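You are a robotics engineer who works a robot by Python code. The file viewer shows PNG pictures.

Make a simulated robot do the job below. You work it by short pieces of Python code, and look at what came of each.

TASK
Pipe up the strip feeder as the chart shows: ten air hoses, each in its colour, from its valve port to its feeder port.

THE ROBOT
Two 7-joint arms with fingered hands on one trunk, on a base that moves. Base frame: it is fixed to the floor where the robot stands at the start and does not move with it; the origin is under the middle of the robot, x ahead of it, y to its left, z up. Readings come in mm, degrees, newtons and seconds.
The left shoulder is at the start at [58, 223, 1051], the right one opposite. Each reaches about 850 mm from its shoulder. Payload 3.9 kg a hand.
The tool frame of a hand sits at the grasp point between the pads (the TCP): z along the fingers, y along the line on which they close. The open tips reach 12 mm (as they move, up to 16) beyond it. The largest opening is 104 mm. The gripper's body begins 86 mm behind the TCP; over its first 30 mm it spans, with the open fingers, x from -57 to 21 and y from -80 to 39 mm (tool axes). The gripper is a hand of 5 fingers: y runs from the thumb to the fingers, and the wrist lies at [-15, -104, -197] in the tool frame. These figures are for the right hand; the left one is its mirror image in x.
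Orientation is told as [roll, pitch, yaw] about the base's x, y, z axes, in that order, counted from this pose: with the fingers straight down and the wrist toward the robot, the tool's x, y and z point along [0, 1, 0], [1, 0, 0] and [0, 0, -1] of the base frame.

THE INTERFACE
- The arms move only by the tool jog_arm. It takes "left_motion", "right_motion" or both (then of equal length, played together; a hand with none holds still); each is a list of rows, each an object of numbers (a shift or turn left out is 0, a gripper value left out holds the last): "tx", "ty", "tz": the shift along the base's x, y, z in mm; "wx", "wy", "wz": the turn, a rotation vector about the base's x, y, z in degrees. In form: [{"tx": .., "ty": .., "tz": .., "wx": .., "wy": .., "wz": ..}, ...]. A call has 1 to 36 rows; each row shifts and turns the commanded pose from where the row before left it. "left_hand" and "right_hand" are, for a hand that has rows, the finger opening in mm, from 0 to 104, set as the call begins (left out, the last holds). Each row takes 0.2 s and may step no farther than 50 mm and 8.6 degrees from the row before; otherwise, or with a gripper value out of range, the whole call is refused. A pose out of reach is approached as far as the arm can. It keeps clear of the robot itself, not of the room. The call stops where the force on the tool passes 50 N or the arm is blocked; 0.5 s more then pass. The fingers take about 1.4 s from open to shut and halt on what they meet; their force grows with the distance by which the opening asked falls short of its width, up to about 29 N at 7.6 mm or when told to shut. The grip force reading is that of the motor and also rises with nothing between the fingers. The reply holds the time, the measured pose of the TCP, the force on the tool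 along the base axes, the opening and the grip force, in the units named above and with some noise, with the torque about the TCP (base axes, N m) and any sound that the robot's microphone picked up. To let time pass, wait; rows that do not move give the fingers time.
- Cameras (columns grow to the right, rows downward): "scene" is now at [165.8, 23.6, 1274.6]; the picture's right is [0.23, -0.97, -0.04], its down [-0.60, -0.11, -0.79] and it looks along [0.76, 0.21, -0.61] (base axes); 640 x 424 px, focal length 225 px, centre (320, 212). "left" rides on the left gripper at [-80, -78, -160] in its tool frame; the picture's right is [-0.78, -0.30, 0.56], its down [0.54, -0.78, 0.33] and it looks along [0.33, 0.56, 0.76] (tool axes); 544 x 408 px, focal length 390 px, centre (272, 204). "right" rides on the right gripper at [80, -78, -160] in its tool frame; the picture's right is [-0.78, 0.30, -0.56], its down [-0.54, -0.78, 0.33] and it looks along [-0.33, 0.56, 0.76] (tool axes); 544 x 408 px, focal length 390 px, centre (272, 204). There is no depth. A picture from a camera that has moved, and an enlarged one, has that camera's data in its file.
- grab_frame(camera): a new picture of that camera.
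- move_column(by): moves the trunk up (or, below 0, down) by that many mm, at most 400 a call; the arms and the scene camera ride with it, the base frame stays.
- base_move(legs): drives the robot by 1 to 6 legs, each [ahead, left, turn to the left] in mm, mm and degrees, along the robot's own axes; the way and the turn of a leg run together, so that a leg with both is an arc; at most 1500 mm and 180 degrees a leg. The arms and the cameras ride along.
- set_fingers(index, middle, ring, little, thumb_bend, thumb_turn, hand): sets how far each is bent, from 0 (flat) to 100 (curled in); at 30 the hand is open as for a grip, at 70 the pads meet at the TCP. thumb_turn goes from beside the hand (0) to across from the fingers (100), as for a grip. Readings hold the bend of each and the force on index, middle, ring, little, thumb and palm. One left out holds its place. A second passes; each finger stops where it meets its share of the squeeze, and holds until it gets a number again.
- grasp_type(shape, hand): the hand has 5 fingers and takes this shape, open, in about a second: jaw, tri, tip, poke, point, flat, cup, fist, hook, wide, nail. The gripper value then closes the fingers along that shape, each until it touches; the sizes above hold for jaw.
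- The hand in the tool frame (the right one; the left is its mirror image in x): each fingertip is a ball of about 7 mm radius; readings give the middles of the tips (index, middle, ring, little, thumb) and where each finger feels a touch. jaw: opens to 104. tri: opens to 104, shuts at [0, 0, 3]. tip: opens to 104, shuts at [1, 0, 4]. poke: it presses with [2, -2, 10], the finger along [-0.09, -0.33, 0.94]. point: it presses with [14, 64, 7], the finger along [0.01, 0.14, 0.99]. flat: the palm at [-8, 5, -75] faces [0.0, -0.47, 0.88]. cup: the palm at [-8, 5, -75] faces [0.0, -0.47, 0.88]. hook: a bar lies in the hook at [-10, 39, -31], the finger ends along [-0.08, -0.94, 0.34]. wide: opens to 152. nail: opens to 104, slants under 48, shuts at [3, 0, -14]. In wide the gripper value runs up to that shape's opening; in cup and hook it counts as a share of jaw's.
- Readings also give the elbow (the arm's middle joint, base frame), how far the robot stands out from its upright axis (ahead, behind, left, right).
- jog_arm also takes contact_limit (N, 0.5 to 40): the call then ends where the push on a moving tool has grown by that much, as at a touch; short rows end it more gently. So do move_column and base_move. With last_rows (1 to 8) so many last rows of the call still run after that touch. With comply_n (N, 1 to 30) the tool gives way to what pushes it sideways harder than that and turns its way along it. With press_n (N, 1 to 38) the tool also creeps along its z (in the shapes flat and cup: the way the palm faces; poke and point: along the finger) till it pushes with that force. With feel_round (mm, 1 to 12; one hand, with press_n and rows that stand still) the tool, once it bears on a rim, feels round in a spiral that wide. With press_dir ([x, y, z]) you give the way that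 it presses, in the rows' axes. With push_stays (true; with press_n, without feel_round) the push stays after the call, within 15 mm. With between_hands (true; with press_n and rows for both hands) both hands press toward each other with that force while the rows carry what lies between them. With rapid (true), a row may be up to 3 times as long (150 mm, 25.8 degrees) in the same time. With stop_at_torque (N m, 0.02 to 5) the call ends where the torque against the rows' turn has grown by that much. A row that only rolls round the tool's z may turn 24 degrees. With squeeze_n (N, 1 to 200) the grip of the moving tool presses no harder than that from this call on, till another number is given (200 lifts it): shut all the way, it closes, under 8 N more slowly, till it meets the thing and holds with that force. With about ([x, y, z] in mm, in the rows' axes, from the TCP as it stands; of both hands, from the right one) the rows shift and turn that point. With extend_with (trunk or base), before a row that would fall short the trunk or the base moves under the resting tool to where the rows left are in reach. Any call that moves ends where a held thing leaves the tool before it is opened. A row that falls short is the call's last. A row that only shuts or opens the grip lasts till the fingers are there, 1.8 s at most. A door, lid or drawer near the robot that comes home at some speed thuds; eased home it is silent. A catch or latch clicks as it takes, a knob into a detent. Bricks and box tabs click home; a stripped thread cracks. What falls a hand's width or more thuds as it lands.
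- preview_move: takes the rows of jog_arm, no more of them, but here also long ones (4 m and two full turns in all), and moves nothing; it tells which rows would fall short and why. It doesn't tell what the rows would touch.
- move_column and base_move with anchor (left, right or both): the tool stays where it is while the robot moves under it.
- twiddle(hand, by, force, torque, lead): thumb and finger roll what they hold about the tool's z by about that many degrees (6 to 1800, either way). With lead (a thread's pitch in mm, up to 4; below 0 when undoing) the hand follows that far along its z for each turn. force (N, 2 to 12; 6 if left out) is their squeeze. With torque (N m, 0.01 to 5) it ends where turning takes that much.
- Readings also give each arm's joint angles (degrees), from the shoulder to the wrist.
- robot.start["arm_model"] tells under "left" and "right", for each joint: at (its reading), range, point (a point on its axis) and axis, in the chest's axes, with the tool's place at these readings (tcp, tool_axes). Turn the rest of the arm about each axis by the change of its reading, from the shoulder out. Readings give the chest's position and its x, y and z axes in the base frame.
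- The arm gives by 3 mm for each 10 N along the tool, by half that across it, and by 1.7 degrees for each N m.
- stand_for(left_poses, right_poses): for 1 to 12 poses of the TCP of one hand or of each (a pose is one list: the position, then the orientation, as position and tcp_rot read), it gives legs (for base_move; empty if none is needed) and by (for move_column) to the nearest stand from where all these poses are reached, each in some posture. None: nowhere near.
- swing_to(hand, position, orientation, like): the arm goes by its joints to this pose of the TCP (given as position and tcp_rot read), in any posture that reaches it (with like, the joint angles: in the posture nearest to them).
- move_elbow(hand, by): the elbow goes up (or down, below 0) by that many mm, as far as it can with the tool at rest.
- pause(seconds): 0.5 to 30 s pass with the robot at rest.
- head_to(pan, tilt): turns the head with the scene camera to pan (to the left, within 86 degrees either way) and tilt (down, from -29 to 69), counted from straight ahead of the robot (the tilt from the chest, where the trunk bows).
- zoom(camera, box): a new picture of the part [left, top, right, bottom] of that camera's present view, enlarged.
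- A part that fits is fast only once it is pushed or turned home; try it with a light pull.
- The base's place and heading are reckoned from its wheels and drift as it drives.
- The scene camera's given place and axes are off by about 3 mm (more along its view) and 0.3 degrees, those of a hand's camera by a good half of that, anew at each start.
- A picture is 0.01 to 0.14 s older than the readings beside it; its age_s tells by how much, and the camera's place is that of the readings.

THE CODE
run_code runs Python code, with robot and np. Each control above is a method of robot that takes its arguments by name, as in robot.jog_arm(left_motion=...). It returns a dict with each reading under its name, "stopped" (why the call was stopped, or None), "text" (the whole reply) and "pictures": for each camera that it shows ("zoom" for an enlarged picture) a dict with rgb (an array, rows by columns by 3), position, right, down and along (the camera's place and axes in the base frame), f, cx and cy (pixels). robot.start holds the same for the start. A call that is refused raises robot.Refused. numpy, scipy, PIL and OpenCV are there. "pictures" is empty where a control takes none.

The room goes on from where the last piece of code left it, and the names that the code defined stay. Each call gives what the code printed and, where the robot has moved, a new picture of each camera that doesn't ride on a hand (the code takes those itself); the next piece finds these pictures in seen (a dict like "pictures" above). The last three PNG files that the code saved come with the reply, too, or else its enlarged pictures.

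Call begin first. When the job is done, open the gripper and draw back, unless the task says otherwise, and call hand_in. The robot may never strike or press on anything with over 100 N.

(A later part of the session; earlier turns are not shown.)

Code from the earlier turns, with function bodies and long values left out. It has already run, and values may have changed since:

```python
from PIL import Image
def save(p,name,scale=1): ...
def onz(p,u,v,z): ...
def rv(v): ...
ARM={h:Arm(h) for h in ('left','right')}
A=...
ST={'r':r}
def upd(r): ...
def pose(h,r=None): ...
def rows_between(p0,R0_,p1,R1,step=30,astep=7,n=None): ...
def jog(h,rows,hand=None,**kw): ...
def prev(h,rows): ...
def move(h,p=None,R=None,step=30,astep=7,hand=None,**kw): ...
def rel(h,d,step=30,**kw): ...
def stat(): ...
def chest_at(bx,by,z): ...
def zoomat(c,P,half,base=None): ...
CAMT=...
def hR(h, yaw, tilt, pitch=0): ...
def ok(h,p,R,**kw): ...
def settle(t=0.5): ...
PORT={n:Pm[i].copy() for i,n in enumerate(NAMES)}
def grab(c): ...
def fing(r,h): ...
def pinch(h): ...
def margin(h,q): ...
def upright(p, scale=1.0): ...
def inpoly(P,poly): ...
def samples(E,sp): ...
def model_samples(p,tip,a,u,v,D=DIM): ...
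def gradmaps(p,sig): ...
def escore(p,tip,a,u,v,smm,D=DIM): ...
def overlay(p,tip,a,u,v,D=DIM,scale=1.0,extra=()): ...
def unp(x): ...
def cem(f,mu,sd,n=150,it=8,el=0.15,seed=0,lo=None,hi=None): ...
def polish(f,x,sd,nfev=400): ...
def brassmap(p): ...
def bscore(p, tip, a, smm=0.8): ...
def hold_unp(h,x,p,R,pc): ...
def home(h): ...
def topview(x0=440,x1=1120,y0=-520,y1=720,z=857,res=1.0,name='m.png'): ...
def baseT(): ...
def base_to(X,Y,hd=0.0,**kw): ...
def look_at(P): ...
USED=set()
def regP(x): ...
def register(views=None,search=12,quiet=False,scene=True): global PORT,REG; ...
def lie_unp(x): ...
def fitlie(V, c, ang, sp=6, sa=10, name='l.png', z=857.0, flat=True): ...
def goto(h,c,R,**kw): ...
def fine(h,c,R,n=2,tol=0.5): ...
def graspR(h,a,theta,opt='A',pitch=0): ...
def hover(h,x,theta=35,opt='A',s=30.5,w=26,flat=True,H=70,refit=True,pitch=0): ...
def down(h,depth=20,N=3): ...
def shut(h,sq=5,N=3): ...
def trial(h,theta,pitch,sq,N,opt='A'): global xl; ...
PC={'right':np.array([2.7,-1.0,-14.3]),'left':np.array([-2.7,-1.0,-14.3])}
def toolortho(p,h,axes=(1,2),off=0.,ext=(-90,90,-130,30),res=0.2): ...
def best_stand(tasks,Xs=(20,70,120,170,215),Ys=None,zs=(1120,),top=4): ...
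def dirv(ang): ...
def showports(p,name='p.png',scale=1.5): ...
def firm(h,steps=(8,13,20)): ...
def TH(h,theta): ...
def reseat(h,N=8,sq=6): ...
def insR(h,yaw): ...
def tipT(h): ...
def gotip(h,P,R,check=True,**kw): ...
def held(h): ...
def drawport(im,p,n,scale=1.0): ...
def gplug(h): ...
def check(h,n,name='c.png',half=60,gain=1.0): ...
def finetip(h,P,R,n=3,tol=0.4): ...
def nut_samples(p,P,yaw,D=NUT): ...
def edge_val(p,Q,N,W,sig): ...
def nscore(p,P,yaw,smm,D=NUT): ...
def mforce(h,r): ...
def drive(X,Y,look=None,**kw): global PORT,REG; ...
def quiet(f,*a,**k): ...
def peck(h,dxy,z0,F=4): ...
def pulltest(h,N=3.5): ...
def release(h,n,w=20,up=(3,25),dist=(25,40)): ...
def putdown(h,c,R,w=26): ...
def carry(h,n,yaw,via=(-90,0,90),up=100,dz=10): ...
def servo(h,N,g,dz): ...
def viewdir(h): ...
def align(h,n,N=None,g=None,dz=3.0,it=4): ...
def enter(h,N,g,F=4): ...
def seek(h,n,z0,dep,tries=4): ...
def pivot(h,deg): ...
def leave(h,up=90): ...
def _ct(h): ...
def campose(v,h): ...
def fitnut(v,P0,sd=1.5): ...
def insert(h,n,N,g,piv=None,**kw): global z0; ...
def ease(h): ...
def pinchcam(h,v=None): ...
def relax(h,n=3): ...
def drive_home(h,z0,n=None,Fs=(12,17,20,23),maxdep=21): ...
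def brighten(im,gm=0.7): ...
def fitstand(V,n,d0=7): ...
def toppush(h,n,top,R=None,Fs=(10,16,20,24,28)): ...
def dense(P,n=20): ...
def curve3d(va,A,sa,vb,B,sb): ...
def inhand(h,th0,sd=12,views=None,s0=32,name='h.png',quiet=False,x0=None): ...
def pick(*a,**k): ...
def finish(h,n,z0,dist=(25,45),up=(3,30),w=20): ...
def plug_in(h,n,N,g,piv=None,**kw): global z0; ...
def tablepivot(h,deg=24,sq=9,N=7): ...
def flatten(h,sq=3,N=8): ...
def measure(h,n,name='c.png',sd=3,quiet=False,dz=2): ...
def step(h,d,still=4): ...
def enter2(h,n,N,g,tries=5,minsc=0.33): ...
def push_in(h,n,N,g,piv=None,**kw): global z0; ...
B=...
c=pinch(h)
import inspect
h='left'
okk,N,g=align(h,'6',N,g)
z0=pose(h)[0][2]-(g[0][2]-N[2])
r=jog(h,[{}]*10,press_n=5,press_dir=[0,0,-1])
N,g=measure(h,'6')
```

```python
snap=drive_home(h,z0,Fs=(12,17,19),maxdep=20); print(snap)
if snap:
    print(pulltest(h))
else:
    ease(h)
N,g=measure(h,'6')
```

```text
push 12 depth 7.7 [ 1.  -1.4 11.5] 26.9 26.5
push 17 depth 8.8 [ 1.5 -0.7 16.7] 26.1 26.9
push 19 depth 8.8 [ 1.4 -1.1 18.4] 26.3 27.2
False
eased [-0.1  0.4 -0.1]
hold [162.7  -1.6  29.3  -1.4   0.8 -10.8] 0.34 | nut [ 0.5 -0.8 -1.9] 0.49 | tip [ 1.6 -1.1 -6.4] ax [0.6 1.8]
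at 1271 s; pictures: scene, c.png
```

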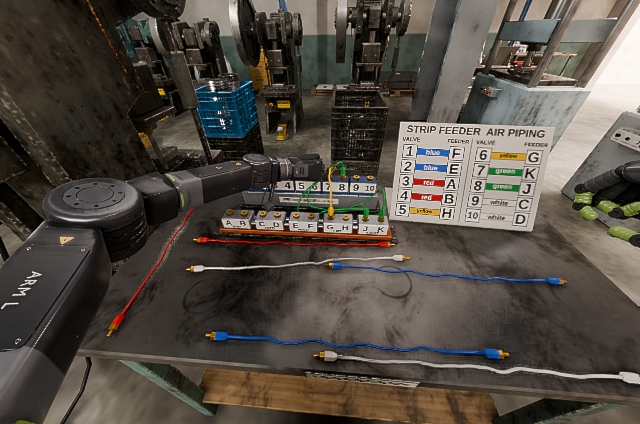

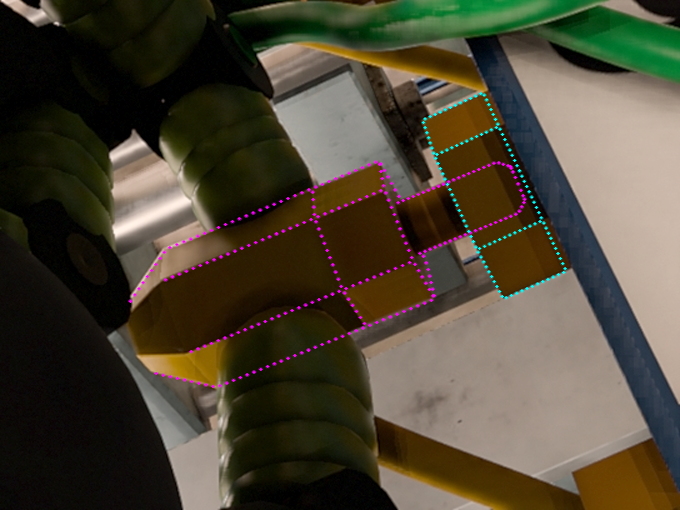

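```python
r=ST['r']
for k in r:
    if k.startswith('left_'): print(k,r[k])
v=grab(h); a=upright(v); a.save('a.png')
v2=zoomat('scene',PORT['6']+[0,0,20],110); save(v2,'b.png')
```

```text
left_position [925.4, 386.9, 990.0]
left_tcp_rot [73.0, 0.5, -89.1]
left_force [0.0, 0.5, -0.3]
left_mean force [-0.14, 0.43, -0.11]
left_torque [-0.02, -0.02, -0.02]
left_gripper_width 6.4
left_gripper_force 13.7
left_shape nail
left_bend [74.0, 100.0, 100.0, 100.0, 50.0, 100.0]
left_finger forces [15.4, 0.1, 0.0, 0.0, 15.6, 0.0]
left_fingertips [[-3.0, 10.5, -13.3], [9.4, -2.0, -58.9], [26.1, -4.6, -65.9], [37.0, -5.7, -71.1], [-0.7, -12.1, -14.9]]
left_touch [[-3.7, 6.2, -14.8], None, None, None, [-1.0, -8.1, -15.3]]
left_joint angles [99.6, 22.6, -110.2, 54.5, 9.0, 17.9, 11.0]
left_elbow [449.4, 567.6, 1126.1]
at 1271 s; pictures: a.png, b.png
```

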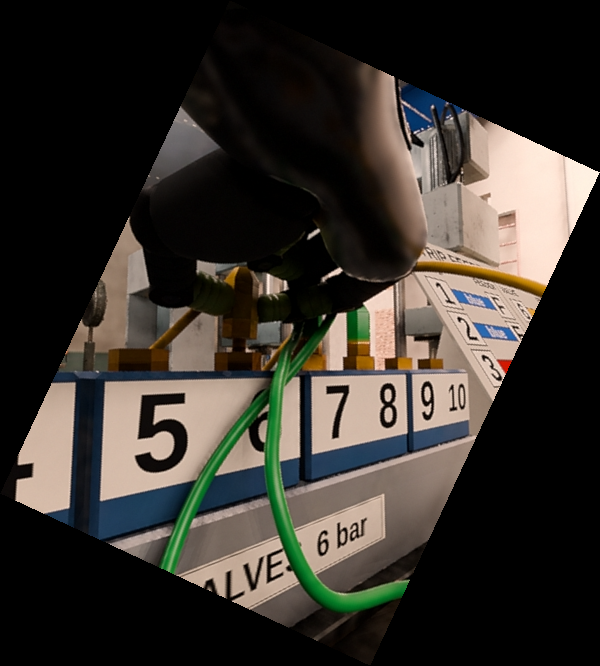

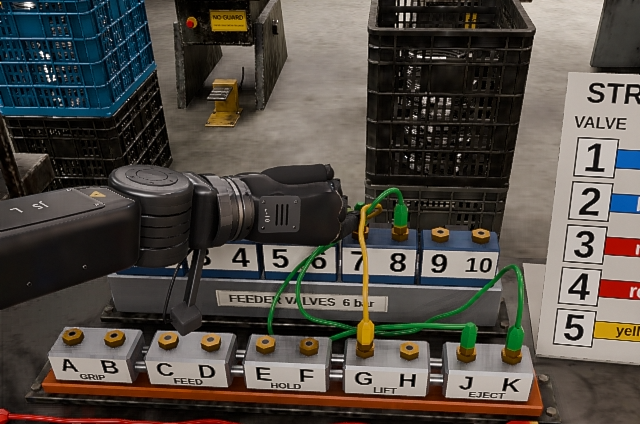

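```python
r=jog(h,[{}]*5,hand=20)
R=pose(h)[1]; back=-R[:,2].copy(); back[2]=0; back/=np.linalg.norm(back)
r=rel(h,back*22+[0,0,3],step=6,contact_limit=6); settle(1)
V=[zoomat(h,PORT['6']+[0,0,18],45)]
r=rel(h,back*5+[0,0,20],step=6,contact_limit=6); settle(1)
V.append(zoomat(h,PORT['6']+[0,0,18],45))
gg=fitstand(V,'6'); top=gg[0]-45*gg[1]; print(top-PORT['6'])
Image.fromarray(brighten(np.hstack([v['rgb'] for v in V]))).save('a.png')
```

```text
stand [ 1.6 -1.9 -1.9  2.8  7.3 30.7] 0.41
[ 2.8 -3.8 37.6]
at 1278 s; pictures: scene, a.png
```

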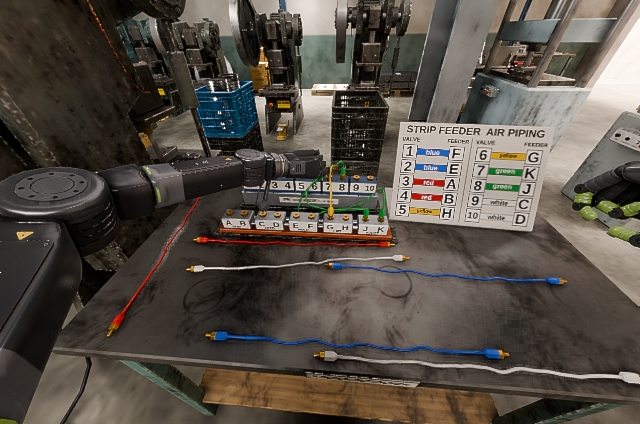

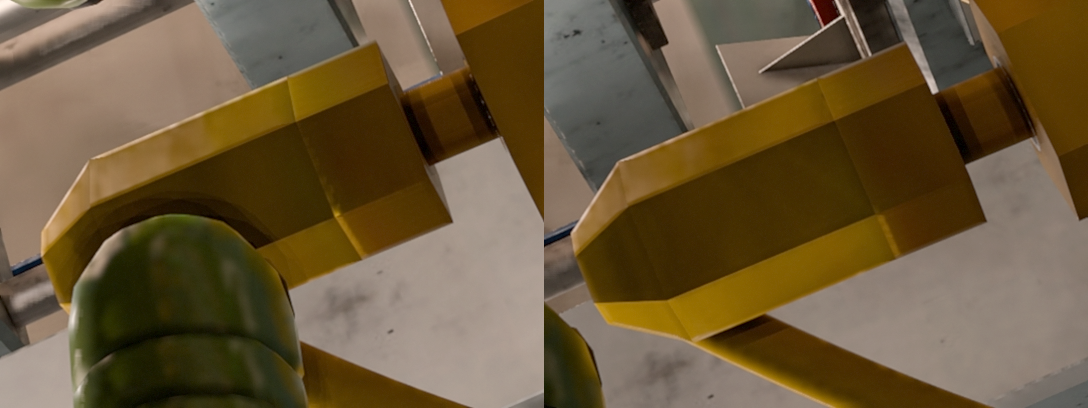

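```python
top=PORT['6']+np.array([1.5,-2,37.6])
r=rel(h,[0,0,12],step=6,contact_limit=6)
toppush(h,'6',top)
R=pose(h)[1]; ty=-R[:,1].copy(); ty[2]=0; ty/=np.linalg.norm(ty); print(ty)
rel(h,ty*3.5,step=3); settle(1)
v=zoomat(h,top,45); save(v,'a.png')
```

```text
[-1.4 -0.5 11.9]
[0.2 1.  0. ]
at 1291 s; pictures: scene, a.png
```

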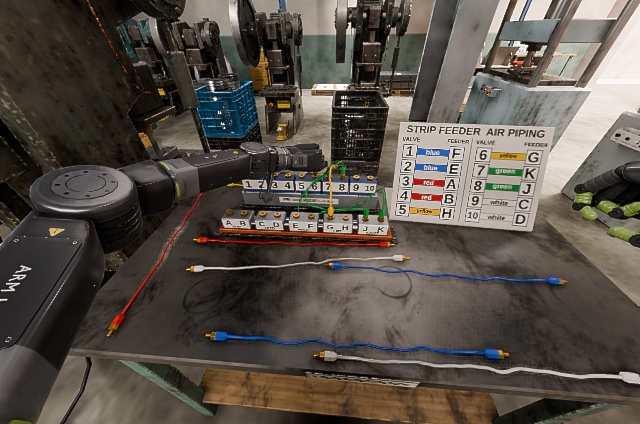

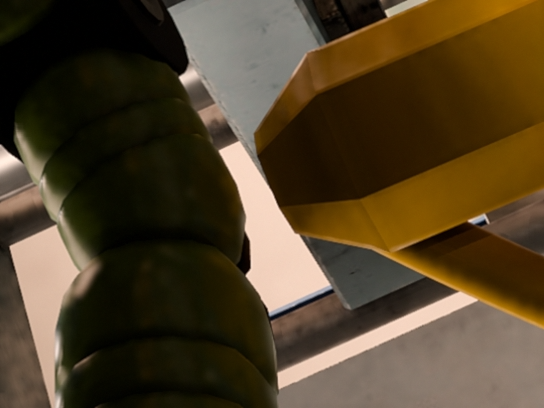

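```python
def presstop(h,Fs=(5,10,15,19,23),maxd=16):
    zs=None
    for F in Fs:
        r=jog(h,[{}]*10,press_n=F,press_dir=[0,0,-1])
        if zs is None: zs=pose(h)[0][2]
        print(F,round(zs-pose(h)[0][2],1),mforce(h,r),r.get('heard'),r[h+'_finger forces'],r['stopped'])
        if 'snap' in str(r.get('heard','')): return True
        if zs-pose(h)[0][2]>maxd or r['stopped']: break
    return False
sn=presstop(h,Fs=(5,10,15,19)); print(sn)
v=zoomat(h,PORT['6']+[0,0,20],45); save(v,'a.png')
```

```text
5 0.0 [0.1 0.  3.4] None [0.0, 0.1, 0.1, 0.0, 0.0, 0.0] None
10 1.4 [0.6 0.  8.5] None [0.1, 0.0, 0.1, 0.0, 0.0, 0.0] None
15 2.6 [ 0.9  0.3 13.6] None [33.0, 0.0, 0.0, 0.0, 0.0, 0.0] None
SOUND heard snap
19 7.8 [ 1.4  0.5 16.7] snap [37.0, 0.0, 0.1, 0.1, 0.1, 0.0] None
True
at 1300 s; pictures: scene, a.png
```

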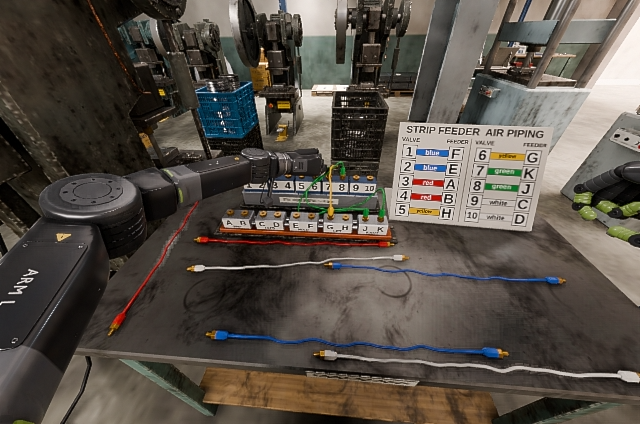

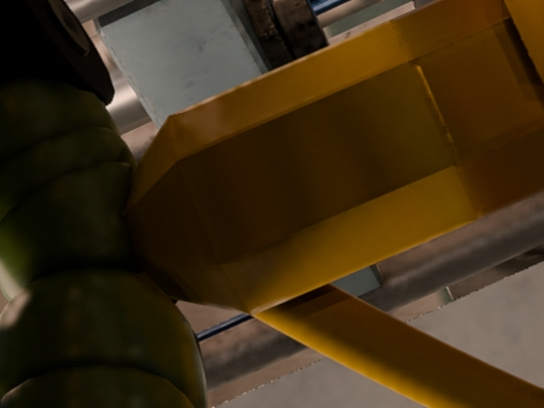

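```python
USED.add('6')
r=rel(h,[0,0,12],step=4); R=pose(h)[1]; back=-R[:,2].copy(); back[2]=0; back/=np.linalg.norm(back)
r=rel(h,back*25+[0,0,0],step=6,contact_limit=5); settle(1)
v=zoomat(h,PORT['6']+[0,0,15],60); 
r=rel(h,back*50+[0,20,25],step=10,contact_limit=5); settle(1)
a=upright(grab(h)); a.save('a.png'); save(v,'b.png')
```

```text
at 1307 s; pictures: scene, a.png, b.png
```

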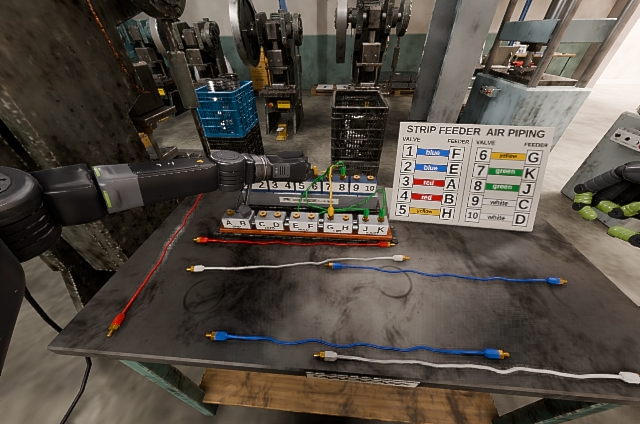

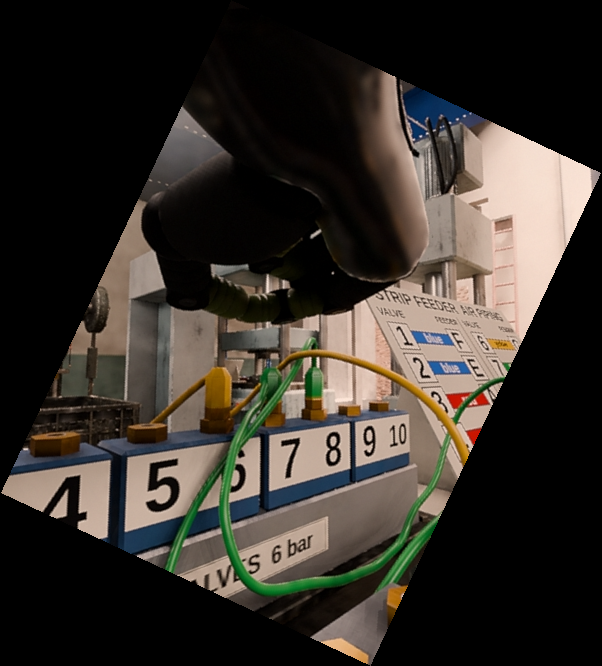

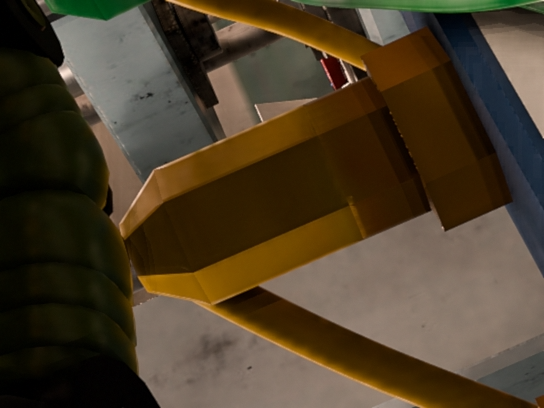

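```python
leave('left')
```

```text
at 1315 s; pictures: scene
```

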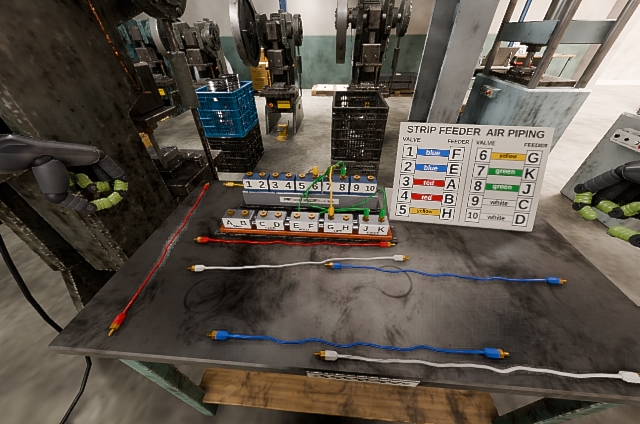

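```python
a=dirv(90)
print('right A')
best_stand([('right',[1080,560,857],graspR('right',a,23))],Xs=(170,205),Ys=range(300,701,100),zs=(1120,1020))
print('left B')
for th in (0,23,-23):
    best_stand([('left',[1080,560,857],graspR('left',-a,th))],Xs=(170,205),Ys=range(100,601,100),zs=(1120,1020),top=2)
for p_ in (15,30):
    print('pitch',p_)
    best_stand([('right',[1080,560,857],graspR('right',a,23,pitch=-p_))],Xs=(205,),Ys=range(300,701,100),zs=(1120,1020),top=2)
    best_stand([('left',[1080,560,857],graspR('left',-a,0,pitch=-p_))],Xs=(205,),Ys=range(100,601,100),zs=(1120,1020),top=2)
v=zoomat('scene',[1080,580,857],130); save(v,'a.png')
```

```text
right A
(-99, 205, 700, 1020, [-99], [[99, -3, -59, 5, 83, -46, -3]])
(-102, 170, 700, 1020, [-102], [[97, -1, -63, 5, 85, -43, 1]])
(-103, 205, 600, 1020, [-103], [[99, -11, -65, 5, 83, -42, 7]])
(-107, 205, 700, 1120, [-107], [[85, -1, -66, 5, 92, -37, -5]])
left B
(-91, 205, 200, 1020, [-91], [[100, 11, -67, 5, 76, -47, -16]])
(-92, 205, 300, 1020, [-92], [[101, 2, -68, 5, 72, -47, -8]])
(-95, 205, 300, 1020, [-95], [[99, 8, -55, 5, 85, -49, -13]])
(-97, 205, 200, 1020, [-97], [[98, 16, -53, 5, 87, -52, -19]])
(-86, 205, 400, 1020, [-86], [[100, -11, -76, 5, 47, -48, 9]])
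(-87, 205, 200, 1020, [-87], [[100, 5, -77, 5, 59, -43, -10]])
pitch 15
(-43, 205, 700, 1020, [-43], [[96, 1, -62, 5, 91, -33, -9]])
(-65, 205, 600, 1020, [-65], [[96, -9, -71, 5, 90, -29, 2]])
(-38, 205, 400, 1020, [-38], [[98, -3, -78, 5, 71, -34, 9]])
(-44, 205, 300, 1020, [-44], [[98, 5, -74, 5, 79, -34, -6]])
pitch 30
(-16, 205, 700, 1020, [-16], [[91, 3, -50, 7, 93, -21, -26]])
(-23, 205, 600, 1020, [-23], [[92, -6, -70, 7, 92, -15, -5]])
(-8, 205, 300, 1020, [-8], [[94, 8, -82, 7, 85, -18, -3]])
(-8, 205, 400, 1020, [-8], [[95, 0, -86, 7, 64, -20, 24]])
at 1315 s; pictures: a.png
```

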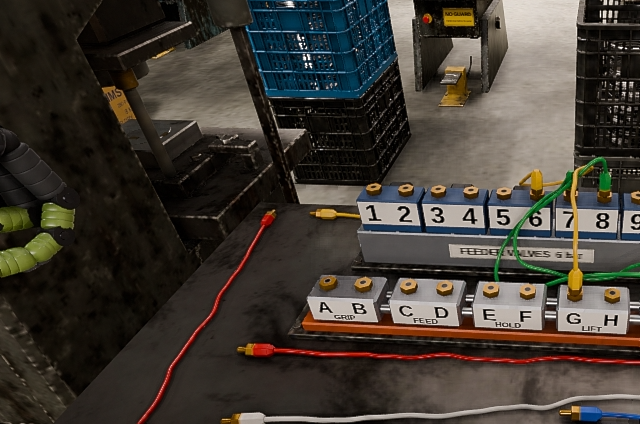

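```python
xl=fitlie([zoomat('scene',[1080,565,857],53)],[1080,565],90,sp=12)
def reach(h,cp,R,X,Y,z):
    c,C=chest_at(X,Y,z); A=ARM[h]; p=np.array(cp,float)-R@PC[h]
    q,ep,er=A.ik(C.T@(p-c),C.T@R,[85,10,-70,40,60,-30,0],iters=45,center=0.3); el=c+C@A.fk(q)[2][3]
    return ep,er,q,el,margin(h,q)
res=[]
for yaw in (0,15,30,40):
  for tilt in (-20,-35,-45):
    for pitch in (0,10,20,30):
        R=hR('left',yaw,tilt,0); ax=np.cross(R[:,1],[0,0,-1.]); R=rv(ax*-pitch)@R
        best=None
        for Y in (200,300,400):
            ep,er,q,el,m=reach('left',[xl[0],xl[1]-8,857],R,205,Y,1040)
            sc=-ep if ep>1 else q[3]-5
            if best is None or sc>best[0]: best=(round(sc),Y,q.round(),round(m))
        cam=np.array([xl[0],xl[1],857])+R@(CAMT['left']['p']-PC['left'])
        print(yaw,tilt,pitch,best,'cam',cam.round())
```

```text
lying [1073.9  572.2   90.5  857.     1.    -1.9] score 0.54
0 -20 0 (-57, 300, array([ 97.,   7., -82.,  14.,  56., -50.,  10.]), 12) cam [997. 450. 967.]
0 -20 10 (-56, 300, array([ 97.,  -0., -83.,   5.,  58., -37.,   7.]), 3) cam [979. 450. 952.]
0 -20 20 (-19, 300, array([ 95.,   3., -88.,   6.,  51., -31.,  22.]), 4) cam [964. 450. 934.]
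0 -20 30 (-5, 300, array([ 91.,   3., -70.,   7.,  18., -25.,  38.]), 5) cam [952. 450. 914.]
0 -35 0 (-67, 400, array([ 96.,  -4., -83.,  14.,  36., -57.,  20.]), 12) cam [997. 425. 932.]
0 -35 10 (-116, 300, array([ 96.,  -8., -82.,   5.,  38., -37.,  13.]), 3) cam [985. 425. 918.]
0 -35 20 (-26, 300, array([ 93.,   1., -79.,   9.,  19., -40.,  34.]), 7) cam [976. 425. 901.]
0 -35 30 (-15, 300, array([ 90.,  -1., -69.,   7.,  -6., -35.,  50.]), 5) cam [970. 425. 883.]
0 -45 0 (-86, 400, array([ 96., -16., -83.,   5.,  30., -51.,  14.]), 3) cam [997. 415. 905.]
0 -45 10 (-111, 400, array([ 95., -18., -82.,   5.,  20., -45.,  25.]), 3) cam [990. 415. 891.]
0 -45 20 (-32, 200, array([ 91.,   8., -80.,  11.,  11., -38.,  33.]), 9) cam [985. 415. 876.]
0 -45 30 (-30, 200, array([ 90.,   4., -66.,   5., -18., -31.,  52.]), 3) cam [983. 415. 860.]
15 -20 0 (-52, 300, array([ 98.,   8., -84.,  12.,  71., -44., -12.]), 10) cam [968. 474. 967.]
15 -20 10 (-32, 300, array([ 97.,   8., -87.,  10.,  76., -35., -12.]), 8) cam [950. 479. 952.]
15 -20 20 (-15, 300, array([ 95.,   7., -89.,   7.,  81., -25., -13.]), 5) cam [936. 482. 934.]
15 -20 30 (4, 300, array([ 91.,   8., -61.,   9.,  55., -16., -11.]), 7) cam [924. 485. 914.]
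15 -35 0 (-44, 300, array([ 97.,   4., -88.,  10.,  56., -43.,  -6.]), 8) cam [962. 450. 932.]
15 -35 10 (-33, 400, array([ 95.,  -4., -87.,  10.,  43., -39.,  12.]), 8) cam [950. 453. 918.]
15 -35 20 (-10, 300, array([ 94.,   3., -96.,   7.,  51., -25.,  13.]), 5) cam [941. 456. 901.]
15 -35 30 (10, 300, array([ 88.,   7., -66.,  15.,   4., -23.,  34.]), 13) cam [935. 457. 883.]
15 -45 0 (-41, 300, array([ 96.,   2., -88.,  10.,  42., -43.,  -1.]), 8) cam [959. 440. 905.]
15 -45 10 (-30, 300, array([ 94.,  -2., -87.,   5.,  38., -32.,   6.]), 3) cam [952. 442. 891.]
15 -45 20 (-12, 300, array([ 92.,   1., -80.,   7.,  16., -29.,  25.]), 5) cam [947. 443. 876.]
15 -45 30 (-3, 300, array([ 88.,   1., -67.,   7., -16., -26.,  48.]), 5) cam [945. 443. 860.]
30 -20 0 (-52, 400, array([ 97.,   2., -81.,  12.,  76., -43., -25.]), 10) cam [946. 505. 967.]
30 -20 10 (-34, 400, array([ 96.,   2., -83.,  11.,  83., -34., -27.]), 9) cam [930. 514. 952.]
30 -20 20 (-18, 400, array([ 94.,   2., -77.,   7.,  88., -26., -35.]), 5) cam [917. 521. 934.]
30 -20 30 (-5, 400, array([ 91.,   2., -56.,   7.,  84., -18., -49.]), 5) cam [907. 527. 914.]
30 -35 0 (-36, 300, array([ 97.,   7., -89.,  11.,  75., -37., -31.]), 9) cam [934. 484. 932.]
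30 -35 10 (-20, 300, array([ 96.,   7., -90.,   8.,  82., -28., -33.]), 6) cam [924. 489. 918.]
30 -35 20 (-6, 300, array([ 93.,   7., -78.,   7.,  78., -19., -36.]), 5) cam [916. 494. 901.]
30 -35 30 (16, 300, array([ 87.,  14., -68.,  21.,  48., -12., -11.]), 19) cam [910. 497. 883.]
30 -45 0 (-26, 300, array([ 96.,   4., -94.,   9.,  66., -32., -25.]), 7) cam [928. 474. 905.]
30 -45 10 (-12, 300, array([ 95.,   4., -96.,   7.,  68., -23., -20.]), 5) cam [922. 478. 891.]
30 -45 20 (7, 300, array([ 90.,   7., -67.,  12.,  31., -18.,  -6.]), 10) cam [918. 480. 876.]
30 -45 30 (21, 300, array([ 84.,  13., -64.,  26.,  -1., -17.,  28.]), 24) cam [916. 481. 860.]
40 -20 0 (-96, 200, array([ 98.,  12., -64.,   5.,  90., -47., -73.]), 3) cam [936. 528. 967.]
40 -20 10 (-59, 200, array([ 93.,  21., -59.,  14.,  90., -42., -66.]), 12) cam [922. 539. 952.]
40 -20 20 (-32, 400, array([ 94.,   2., -61.,   5.,  96., -31., -63.]), 3) cam [911. 549. 934.]
40 -20 30 (-15, 400, array([ 90.,   4., -43.,   7.,  95., -26., -75.]), 5) cam [902. 557. 914.]
40 -35 0 (-36, 400, array([ 97.,   0., -87.,  11.,  77., -36., -37.]), 9) cam [921. 509. 932.]
40 -35 10 (-20, 400, array([ 95.,   0., -85.,   8.,  82., -28., -40.]), 6) cam [911. 517. 918.]
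40 -35 20 (-7, 400, array([ 93.,   1., -78.,   7.,  87., -19., -47.]), 5) cam [904. 523. 901.]
40 -35 30 (12, 400, array([ 88.,   6., -63.,  17.,  72., -11., -42.]), 15) cam [900. 527. 883.]
40 -45 0 (-22, 300, array([ 96.,   4., -90.,   5.,  84., -29., -52.]), 3) cam [914. 501. 905.]
40 -45 10 (-9, 300, array([ 94.,   7., -86.,   7.,  86., -21., -52.]), 5) cam [908. 506. 891.]
40 -45 20 (9, 300, array([ 89.,  10., -63.,  14.,  67., -15., -49.]), 12) cam [904. 509. 876.]
40 -45 30 (21, 400, array([ 84.,   7., -65.,  26.,   6., -13.,  21.]), 24) cam [903. 510. 860.]
at 1315 s; pictures: l.png
```

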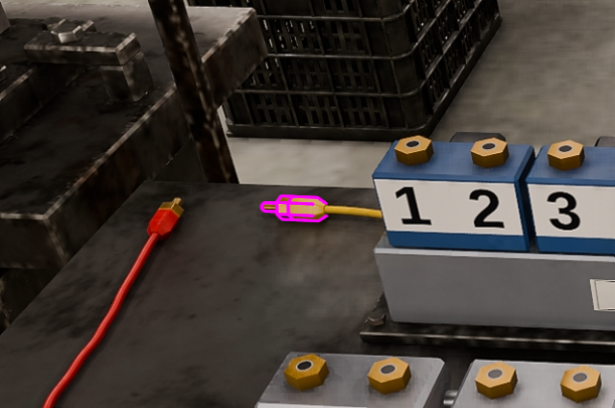

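```python
drive(205,300); stat()
xl=fitlie([zoomat('scene',[1074,572,857],53)],[1074,572],90,sp=8)
h='left'
for tilt,pitch in ((0,0),(-20,10),(-20,20)):
    R=hR('left',10,tilt,0); ax=np.cross(R[:,1],[0,0,-1.]); R=rv(ax*-pitch)@R
    p=np.array([xl[0],xl[1]-8,860])-R@PC[h]
    p0,R0_=pose(h); rows=rows_between(p0,R0_,p,R,n=20)
    print(tilt,pitch,prev(h,rows)['text'][:900]); print()
print(robot.start['arm_model']['left'].keys() if isinstance(robot.start['arm_model']['left'],dict) else robot.start['arm_model']['left'])
print({k:v for k,v in robot.start.items() if 'chest' in k})
```

```text
base [200.8 290.2  -0.1]
register 17 [-2.21, 9.31, -0.0, 0.55] rms 0.06
left [ 594.7  657.9 1109.6] y [ 99. -17.   0.] z [ -4. -25. -97.] w 0.0 F 19.6 q [ 149.   87. -109.  111.  107.  -81.   23.] el [ 266.  843. 1139.]
right [ 594.6  -69.5 1109.4] y [99. 17.  0.] z [ -4.  25. -97.] w 21.5 F 0.2 q [ 76.  85. -33. 110. 103. -86.  24.] el [ 280. -254. 1113.]
base [200.7 290.1] -0.1 chest [ 199.4  295.1 1114.2] out [454.0, 403.0, 613.0, 614.0] t 1318.3
lying [1072.7  569.5   90.1  856.9    0.1   -0.9] score 0.51
0 0 left hand would fall short: row 16, 17, 18, 19, 20 (row 16: the arm is stretched; short by 22.0 mm and 1.0 degrees; no clear posture reaches the last pose from here; it does with the base 100.0 mm ahead and 0.0 to the left and the trunk moved by -150.0; with extend_with the robot looks for a place from which the rows are in reach)
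left fingertips at the last pose, as now bent (base frame): [[950.0, 756.0, 860.0], [944.0, 768.0, 905.0], [942.0, 785.0, 911.0], [940.0, 797.0, 915.0], [940.0, 758.0, 861.0]]

-20 10 left hand would fall short: row 18, 19, 20 (row 18: the arm is stretched; short by 29.0 mm and 2.0 degrees; the last pose is in reach with the trunk moved by -200.0 mm; with extend_with the robot looks for a place from which the rows are in reach)
left fingertips at the last pose, as now bent (base frame): [[950.0, 755.0, 860.0], [937.0, 751.0, 905.0], [932.0, 765.0, 916.0], [929.0, 774.0, 924.0], [939.0, 757.0, 860.0]]

-20 20 left hand would fall short: row 18, 19, 20 (row 18: the arm is stretched; short by 4.0 mm and 0.0 degrees; the last pose is in reach with the trunk moved by -100.0 mm; with extend_with the robot looks for a place from which the rows are in reach)
left fingertips at the last pose, as now bent (base frame): [[949.0, 755.0, 860.0], [929.0, 751.0, 902.0], [923.0, 764.0, 913.0], [918.0, 774.0, 919.0], [940.0, 757.0, 858.0]]

dict_keys(['at', 'range', 'point', 'axis', 'slides', 'tcp', 'tool_axes'])
{'chest position': [19.0, 1.2, 1056.5], 'chest axes': [[0.9859, -0.0003, -0.1671], [0.0, 1.0, -0.0017], [0.1671, 0.0017, 0.9859]]}
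at 1318 s; pictures: scene, l.png
```

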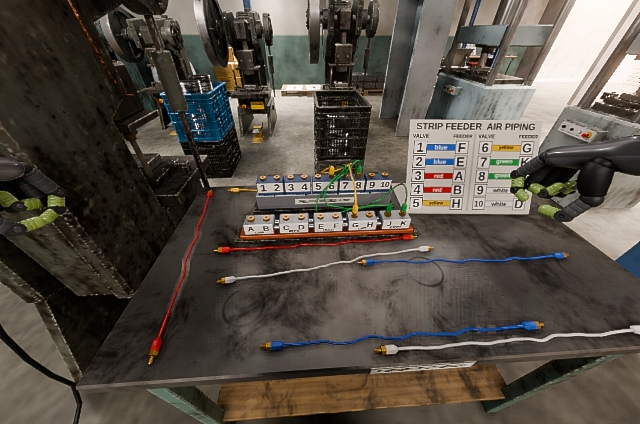

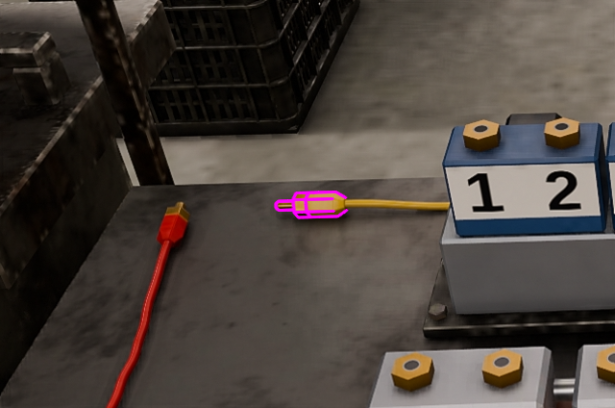

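```python
rel('right',[0,0,70],step=25); rel('left',[0,0,70],step=25)
r=robot.move_column(by=-140,contact_limit=10); ST['r']=r; print(r['stopped']); stat(); print(r['chest axes'])
look_at([950,500,880])
```

```text
None
left [ 596.8  658.4 1039.6] y [ 99. -17.   0.] z [ -4. -25. -97.] w 0.0 F 19.8 q [ 118.   80.  -39.  106.  109. -107.   32.] el [371. 839. 971.]
right [ 596.3  -69.3 1037.8] y [99. 17.  0.] z [ -4.  25. -97.] w 21.5 F 0.1 q [ 101.   72.  -15.  106.  104. -116.   35.] el [ 409. -239.  951.]
base [200.7 290.1] -0.1 chest [267.3 294.6 956.7] out [455.0, 450.0, 611.0, 605.0] t 1329.7
[[0.9291, 0.1811, -0.3224], [-0.1914, 0.9815, 0.0], [0.3164, 0.0617, 0.9466]]
at 1331 s; pictures: scene
```

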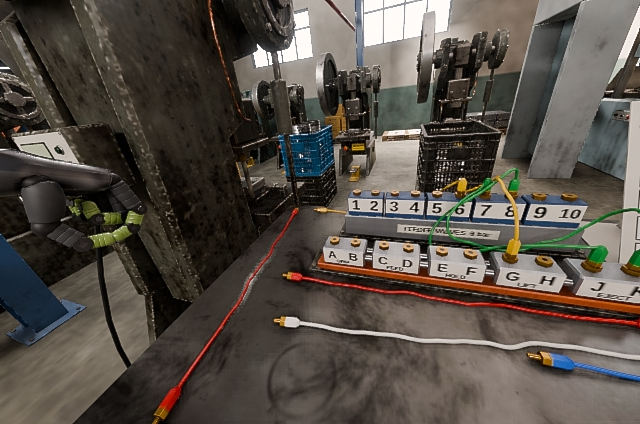

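```python
def slR(h,yaw,tilt,pitch):
    R=hR(h,yaw,tilt,0); ax=np.cross(R[:,1],[0,0,-1.]); return rv(ax*-pitch)@R
h='left'
for yaw,tilt,pitch in ((15,-15,5),(15,-15,10),(15,-15,15),(15,-15,20),(10,-10,15),(10,-10,20)):
    R=slR(h,yaw,tilt,pitch); p=np.array([xl[0],xl[1]-8,858])-R@PC[h]
    print(yaw,tilt,pitch,ok(h,p,R), (p+R@CAMT[h]['p']).round())
R=slR(h,15,-15,17)
goto(h,[780,620,1000],R,hand=25,step=25,contact_limit=8); stat()
```

```text
15 -15 5 (False, 'left hand would fall short: row 14 (row 14: the arm is stretched; short by 29.0 mm and 2.0 degrees; no clear posture reaches the last pose from here; it does with the base 100.0 mm ahead and 0.0 to the left; it does with the tool turned by [20.0, -22.0, -4.0] degrees about the base axes; with extend_with the robot looks for a place from which the rows are in reach)') [959. 476. 972.]
15 -15 10 (False, 'left hand would fall short: row 14 (row 14: the arm is stretched; short by 9.0 mm and 1.0 degrees; the last pose is in reach with the trunk moved by -50.0 mm; with extend_with the robot looks for a place from which the rows are in reach)') [950. 478. 964.]
15 -15 15 (True, 'every row is in reach') [942. 480. 955.]
15 -15 20 (True, 'every row is in reach') [934. 482. 945.]
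10 -10 15 (True, 'every row is in reach') [949. 480. 964.]
10 -10 20 (True, 'every row is in reach') [940. 482. 954.]
left [783.1 625.8 988.6] y [ 92. -25.  29.] z [ 34.  18. -92.] w 24.7 F 0.1 q [107.  63. -47. 110.  65. -87.  21.] el [464. 807. 954.]
right [ 596.6  -69.6 1037.4] y [99. 17.  0.] z [ -4.  25. -97.] w 21.5 F 0.0 q [ 102.   72.  -16.  106.  104. -116.   35.] el [ 412. -237.  949.]
base [200.7 290.1] -0.1 chest [267.  295.3 956.5] out [626.0, 449.0, 586.0, 606.0] t 1340.0
at 1340 s; pictures: scene
```

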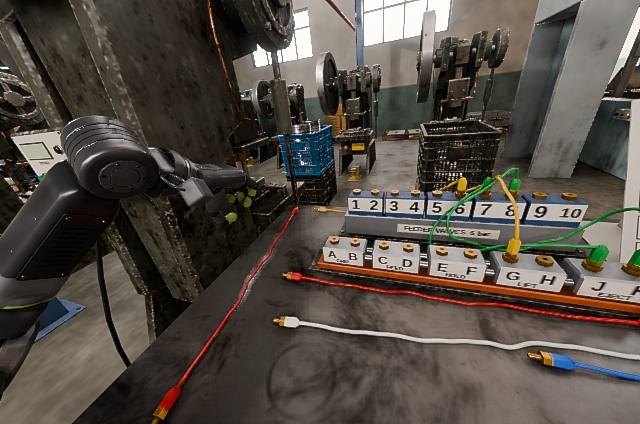

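```python
R=slR(h,20,-6,18); G=np.array([xl[0],xl[1]-8,857])
print((G+R@(CAMT[h]['p']-PC[h])).round(), ok(h,G-R@PC[h],R), ok(h,G+[0,0,25]-R@PC[h],R))
goto(h,G+[-120,20,90],R,step=20,contact_limit=8); stat()
goto(h,G+[-25,0,35],R,step=15,contact_limit=5); settle(); stat()
x2=fitlie([zoomat(h,[xl[0],xl[1],857],70)],xl[:2],xl[2],sp=6)
upright(grab(h)).save('a.png')
```

```text
[933. 514. 963.] (True, 'every row is in reach') (False, 'left hand would fall short: row 9 (row 9: the arm is stretched; short by 5.0 mm and 0.0 degrees; the last pose is in reach with the trunk moved by -50.0 mm; with extend_with the robot looks for a place from which the rows are in reach)')
left [960.4 581.6 934.4] y [ 89. -33.  31.] z [ 33.  -1. -95.] w 24.7 F 0.1 q [103.  40. -50.  71.  63. -68.   2.] el [558. 719. 934.]
right [ 596.9  -71.8 1037.7] y [99. 17.  0.] z [ -4.  25. -97.] w 21.5 F 0.1 q [ 100.   73.  -16.  106.  104. -115.   34.] el [ 405. -240.  953.]
base [200.7 290.1] -0.1 chest [266.7 294.5 959.4] out [803.0, 448.0, 500.0, 607.0] t 1348.0
left [1054.   564.2  877.3] y [ 89. -32.  31.] z [ 33.  -1. -95.] w 24.7 F 0.2 q [105.  23. -50.  37.  63. -55. -15.] el [609. 635. 944.]
right [ 596.8  -72.1 1037.6] y [99. 17.  0.] z [ -4.  25. -97.] w 21.5 F 0.0 q [ 100.   73.  -15.  106.  104. -115.   34.] el [ 405. -240.  953.]
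base [200.7 290.1] -0.1 chest [267.  294.3 959.4] out [896.0, 448.0, 410.0, 607.0] t 1353.5
lying [1076.6  561.4   67.5  857.    -0.6   -1.9] score 0.24
at 1353 s; pictures: scene, l.png, a.png
```

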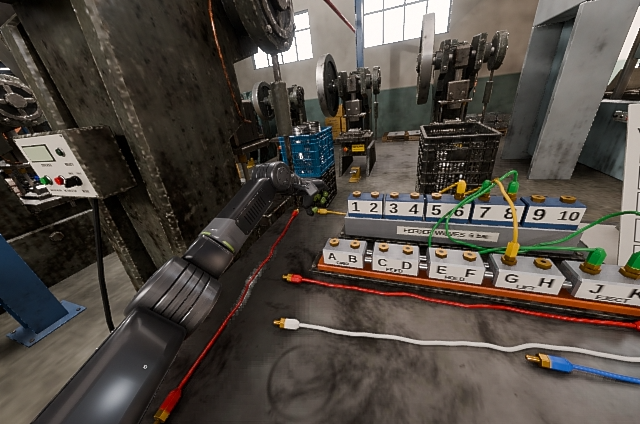

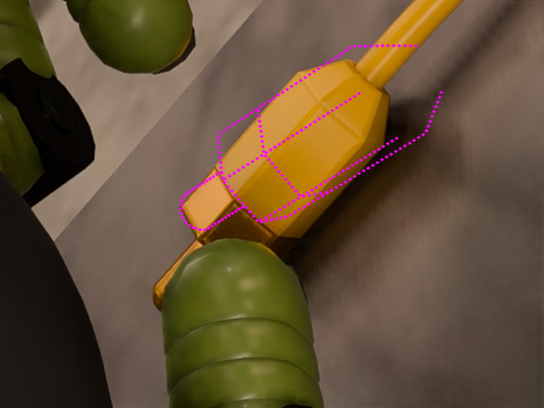

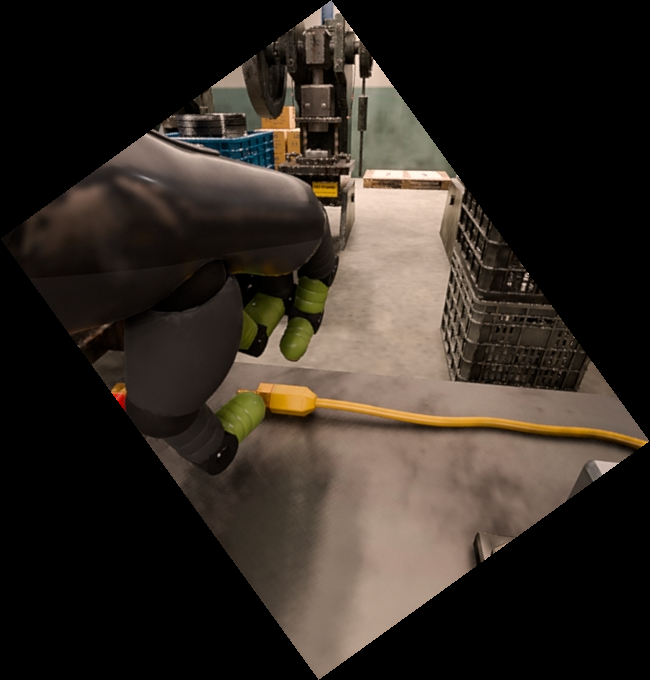

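```python
v=zoomat(h,[xl[0],xl[1],857],70)
print(onz(v,[158,295],857), onz(v,[372,78],857))
A=onz(v,[158,295],857); B=onz(v,[368,80],857); c=(A+B)/2; ang=np.degrees(np.arctan2(*(A-B)[1::-1])); print(c,ang,np.linalg.norm(A-B))
x2=fitlie([v],c,ang,sp=2,sa=3)
```

```text
Traceback (most recent call last):
  File "code142", line 2, in <module>
    print(onz(v,[158,295],857), onz(v,[372,78],857))
          ~~~^^^^^^^^^^^^^^^^^
TypeError: onz() missing 1 required positional argument: 'z'
at 1353 s; pictures: 1848_zoom.png
```

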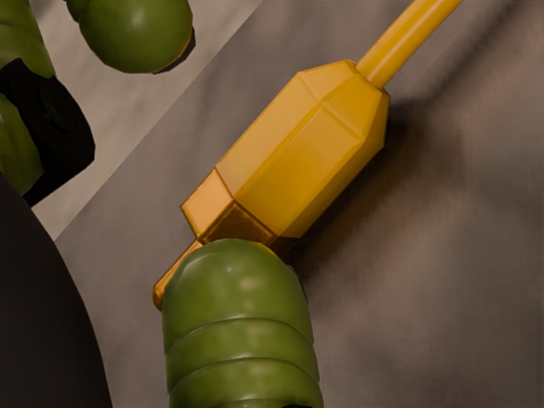

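```python
A=onz(v,162,298,857); B=onz(v,368,78,857); c=(A+B)/2; ang=np.degrees(np.arctan2(*(A-B)[1::-1])); print(c,ang,np.linalg.norm(A-B))
x2=fitlie([v],c,ang,sp=2,sa=3)
print(pinchcam(h),pinch(h))
for pitch in (10,12,14):
    Rr=slR(h,18,-10,pitch); print(pitch,ok(h,np.array([x2[0],x2[1]-6,860])-Rr@PC[h],Rr)[0],ok(h,np.array([x2[0],x2[1]-6,872])-Rr@PC[h],Rr)[0])
```

```text
[1076.1  569.5  857. ] 87.93981436034709 44.71546882166751
lying [1075.3  570.2   90.2  857.1    0.4    0.2] score 0.45
[1047.9  562.5  891.8] [1047.6  562.   890.2]
10 False False
12 False False
14 False False
at 1353 s; pictures: scene, l.png
```

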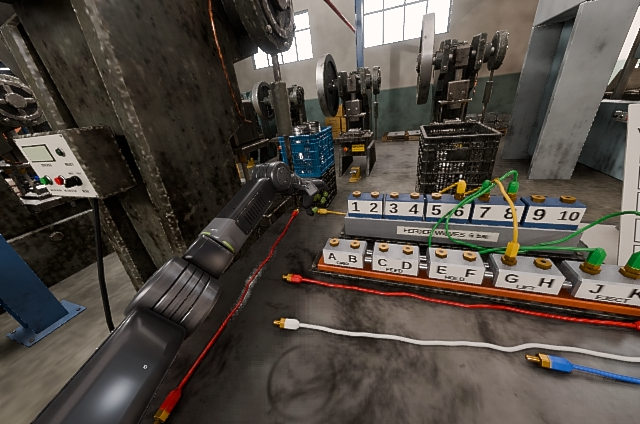

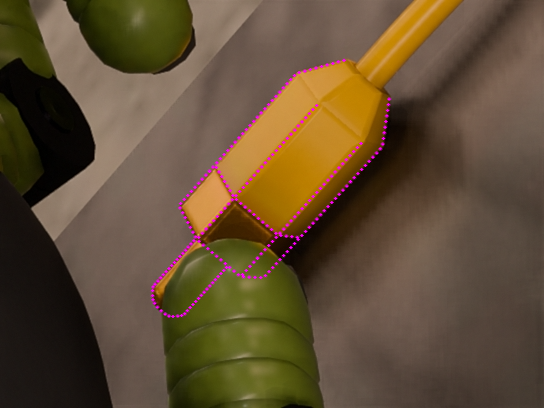

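```python
R=slR(h,14,-14,18); G=np.array([1074,566,857.])
print(ok(h,G+[0,0,16]-R@PC[h],R))
goto(h,G+[-4,0,24],R,step=8,contact_limit=4,check=False) if 'check' in inspect.signature(goto).parameters else goto(h,G+[-4,0,24],R,step=8,contact_limit=4)
r=rel(h,G+[0,0,14]-pinchcam(h),step=4,contact_limit=3); settle(); print(pinchcam(h))
r=rel(h,[0,0,-14],step=2,contact_limit=2); fing(r,h); print(pinchcam(h))
save(zoomat(h,G,80),'a.png')
```

```text
(True, 'every row is in reach')
[1074.4  566.2  870.3]
STOPPED: stopped in row 5 (left hand): the force on the tool changed by as much as was asked; the commanded pose now lies on the row's line, as far along as the tool got
w 24.7 F 0.0 ff [0.0, 0.1, 0.1, 0.0, 1.2, 0.0] tcp [1081.5  571.6  853.5] f [-0.4  0.7  1.2]
   idx [-2.1, 18.8, -14.2] at [1093.6  563.   871.9]
   thb [-1.6, -19.9, -14.4] at [1057.9  572.5  860.3] touch [-0.7, -44.4, -11.7] d [-21.5   7.   -9.9]
[1074.3  566.8  866.5]
at 1359 s; pictures: scene, a.png
```

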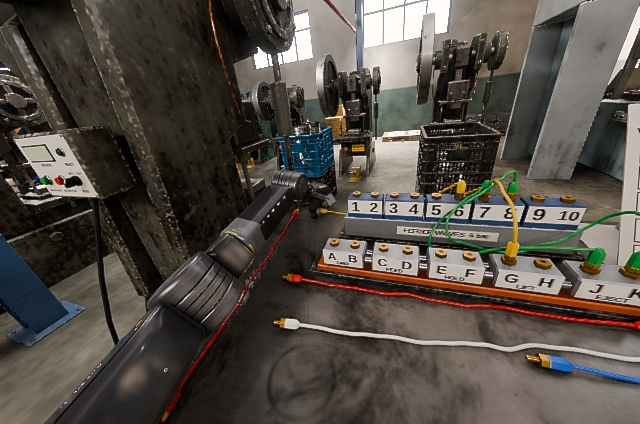

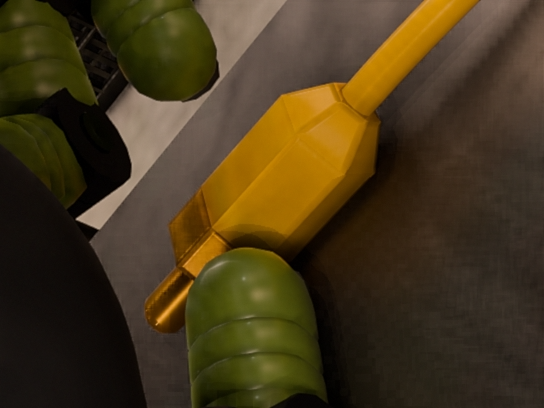

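```python
rel(h,[-25,0,45],step=10); 
r=upd(robot.grasp_type(shape='poke',hand='left')); print(r['left_fingertips'],r['left_bend'])
settle(); upright(grab(h)).save('a.png')
for pitch in (18,24,30):
    Rr=slR(h,8,0,pitch); tp=np.array(r['left_fingertips'][0]); p=np.array([1092,566,858.5])-Rr@tp
    print(pitch,ok(h,p,Rr)[0],ok(h,p+[0,0,18],Rr)[0],[(p+Rr@np.array(t)).round() for t in r['left_fingertips']],(p+Rr@CAMT[h]['p']).round())
```

```text
[[-1.7, 6.1, 4.5], [8.2, -3.5, -45.1], [24.6, -6.8, -49.3], [38.0, -9.0, -55.5], [-10.1, 1.3, -39.1]] [68.0, 91.0, 91.0, 92.0, 100.0, 95.0]
18 False False [array([1092.,  566.,  858.]), array([1069.,  579.,  903.]), array([1067.,  596.,  906.]), array([1065.,  610.,  911.]), array([1073.,  560.,  898.])] [952. 507. 989.]
24 True True [array([1092.,  566.,  858.]), array([1065.,  580.,  900.]), array([1062.,  597.,  902.]), array([1060.,  611.,  907.]), array([1069.,  561.,  896.])] [939. 508. 975.]
30 True True [array([1092.,  566.,  858.]), array([1061.,  580.,  897.]), array([1058.,  597.,  899.]), array([1055.,  611.,  903.]), array([1065.,  561.,  894.])] [928. 510. 959.]
at 1363 s; pictures: scene, a.png
```

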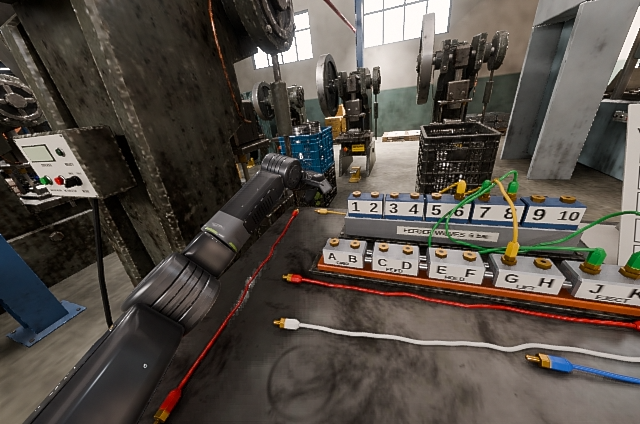

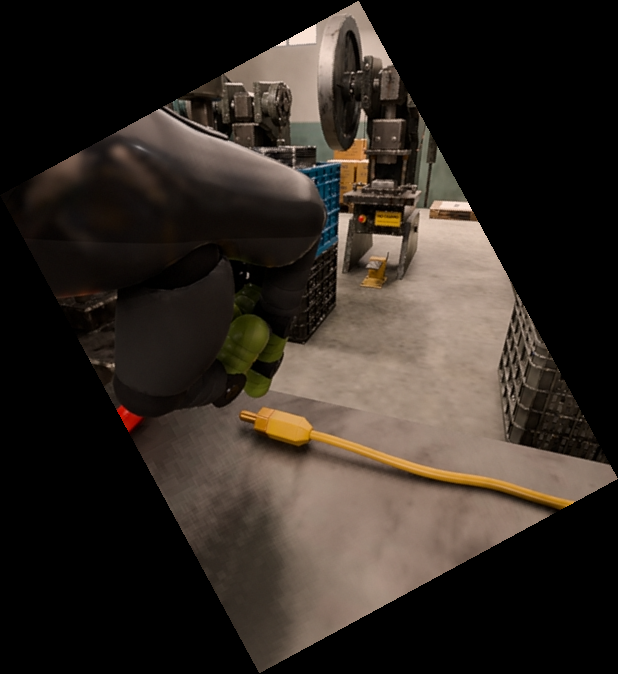

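```python
Rr=slR(h,8,0,25); tp=np.array(ST['r']['left_fingertips'][0])
def ftip(h):
    p,R=pose(h); return p+R@np.array(ST['r'][h+'_fingertips'][0])
move(h,np.array([1060,566,895])-Rr@tp,Rr); 
r=rel(h,np.array([1094,564,877])-ftip(h),step=8,contact_limit=3); settle(); print(ftip(h))
r=rel(h,np.array([1094,564,856])-ftip(h),step=3,contact_limit=1.5); print(ftip(h),r['left_finger forces'])
r=rel(h,[0,0,1.0],step=2)
r=rel(h,[-50,-5,0],step=5,contact_limit=4); settle(); print(ftip(h),r['left_force'])
upright(grab(h)).save('a.png')
```

```text
[1096.5  564.5  876.2]
[1094.4  563.4  855.6] [0.1, 0.0, 0.0, 0.1, 0.0, 0.0]
STOPPED: stopped in row 9 (left hand): the arm was blocked (forearm on something outside); the commanded pose is now the measured one
[1063.6  551.9  872.5] [0.9, -1.2, 0.4]
at 1372 s; hardest press of base, trunk or arm so far: 56 N; pictures: scene, a.png
```

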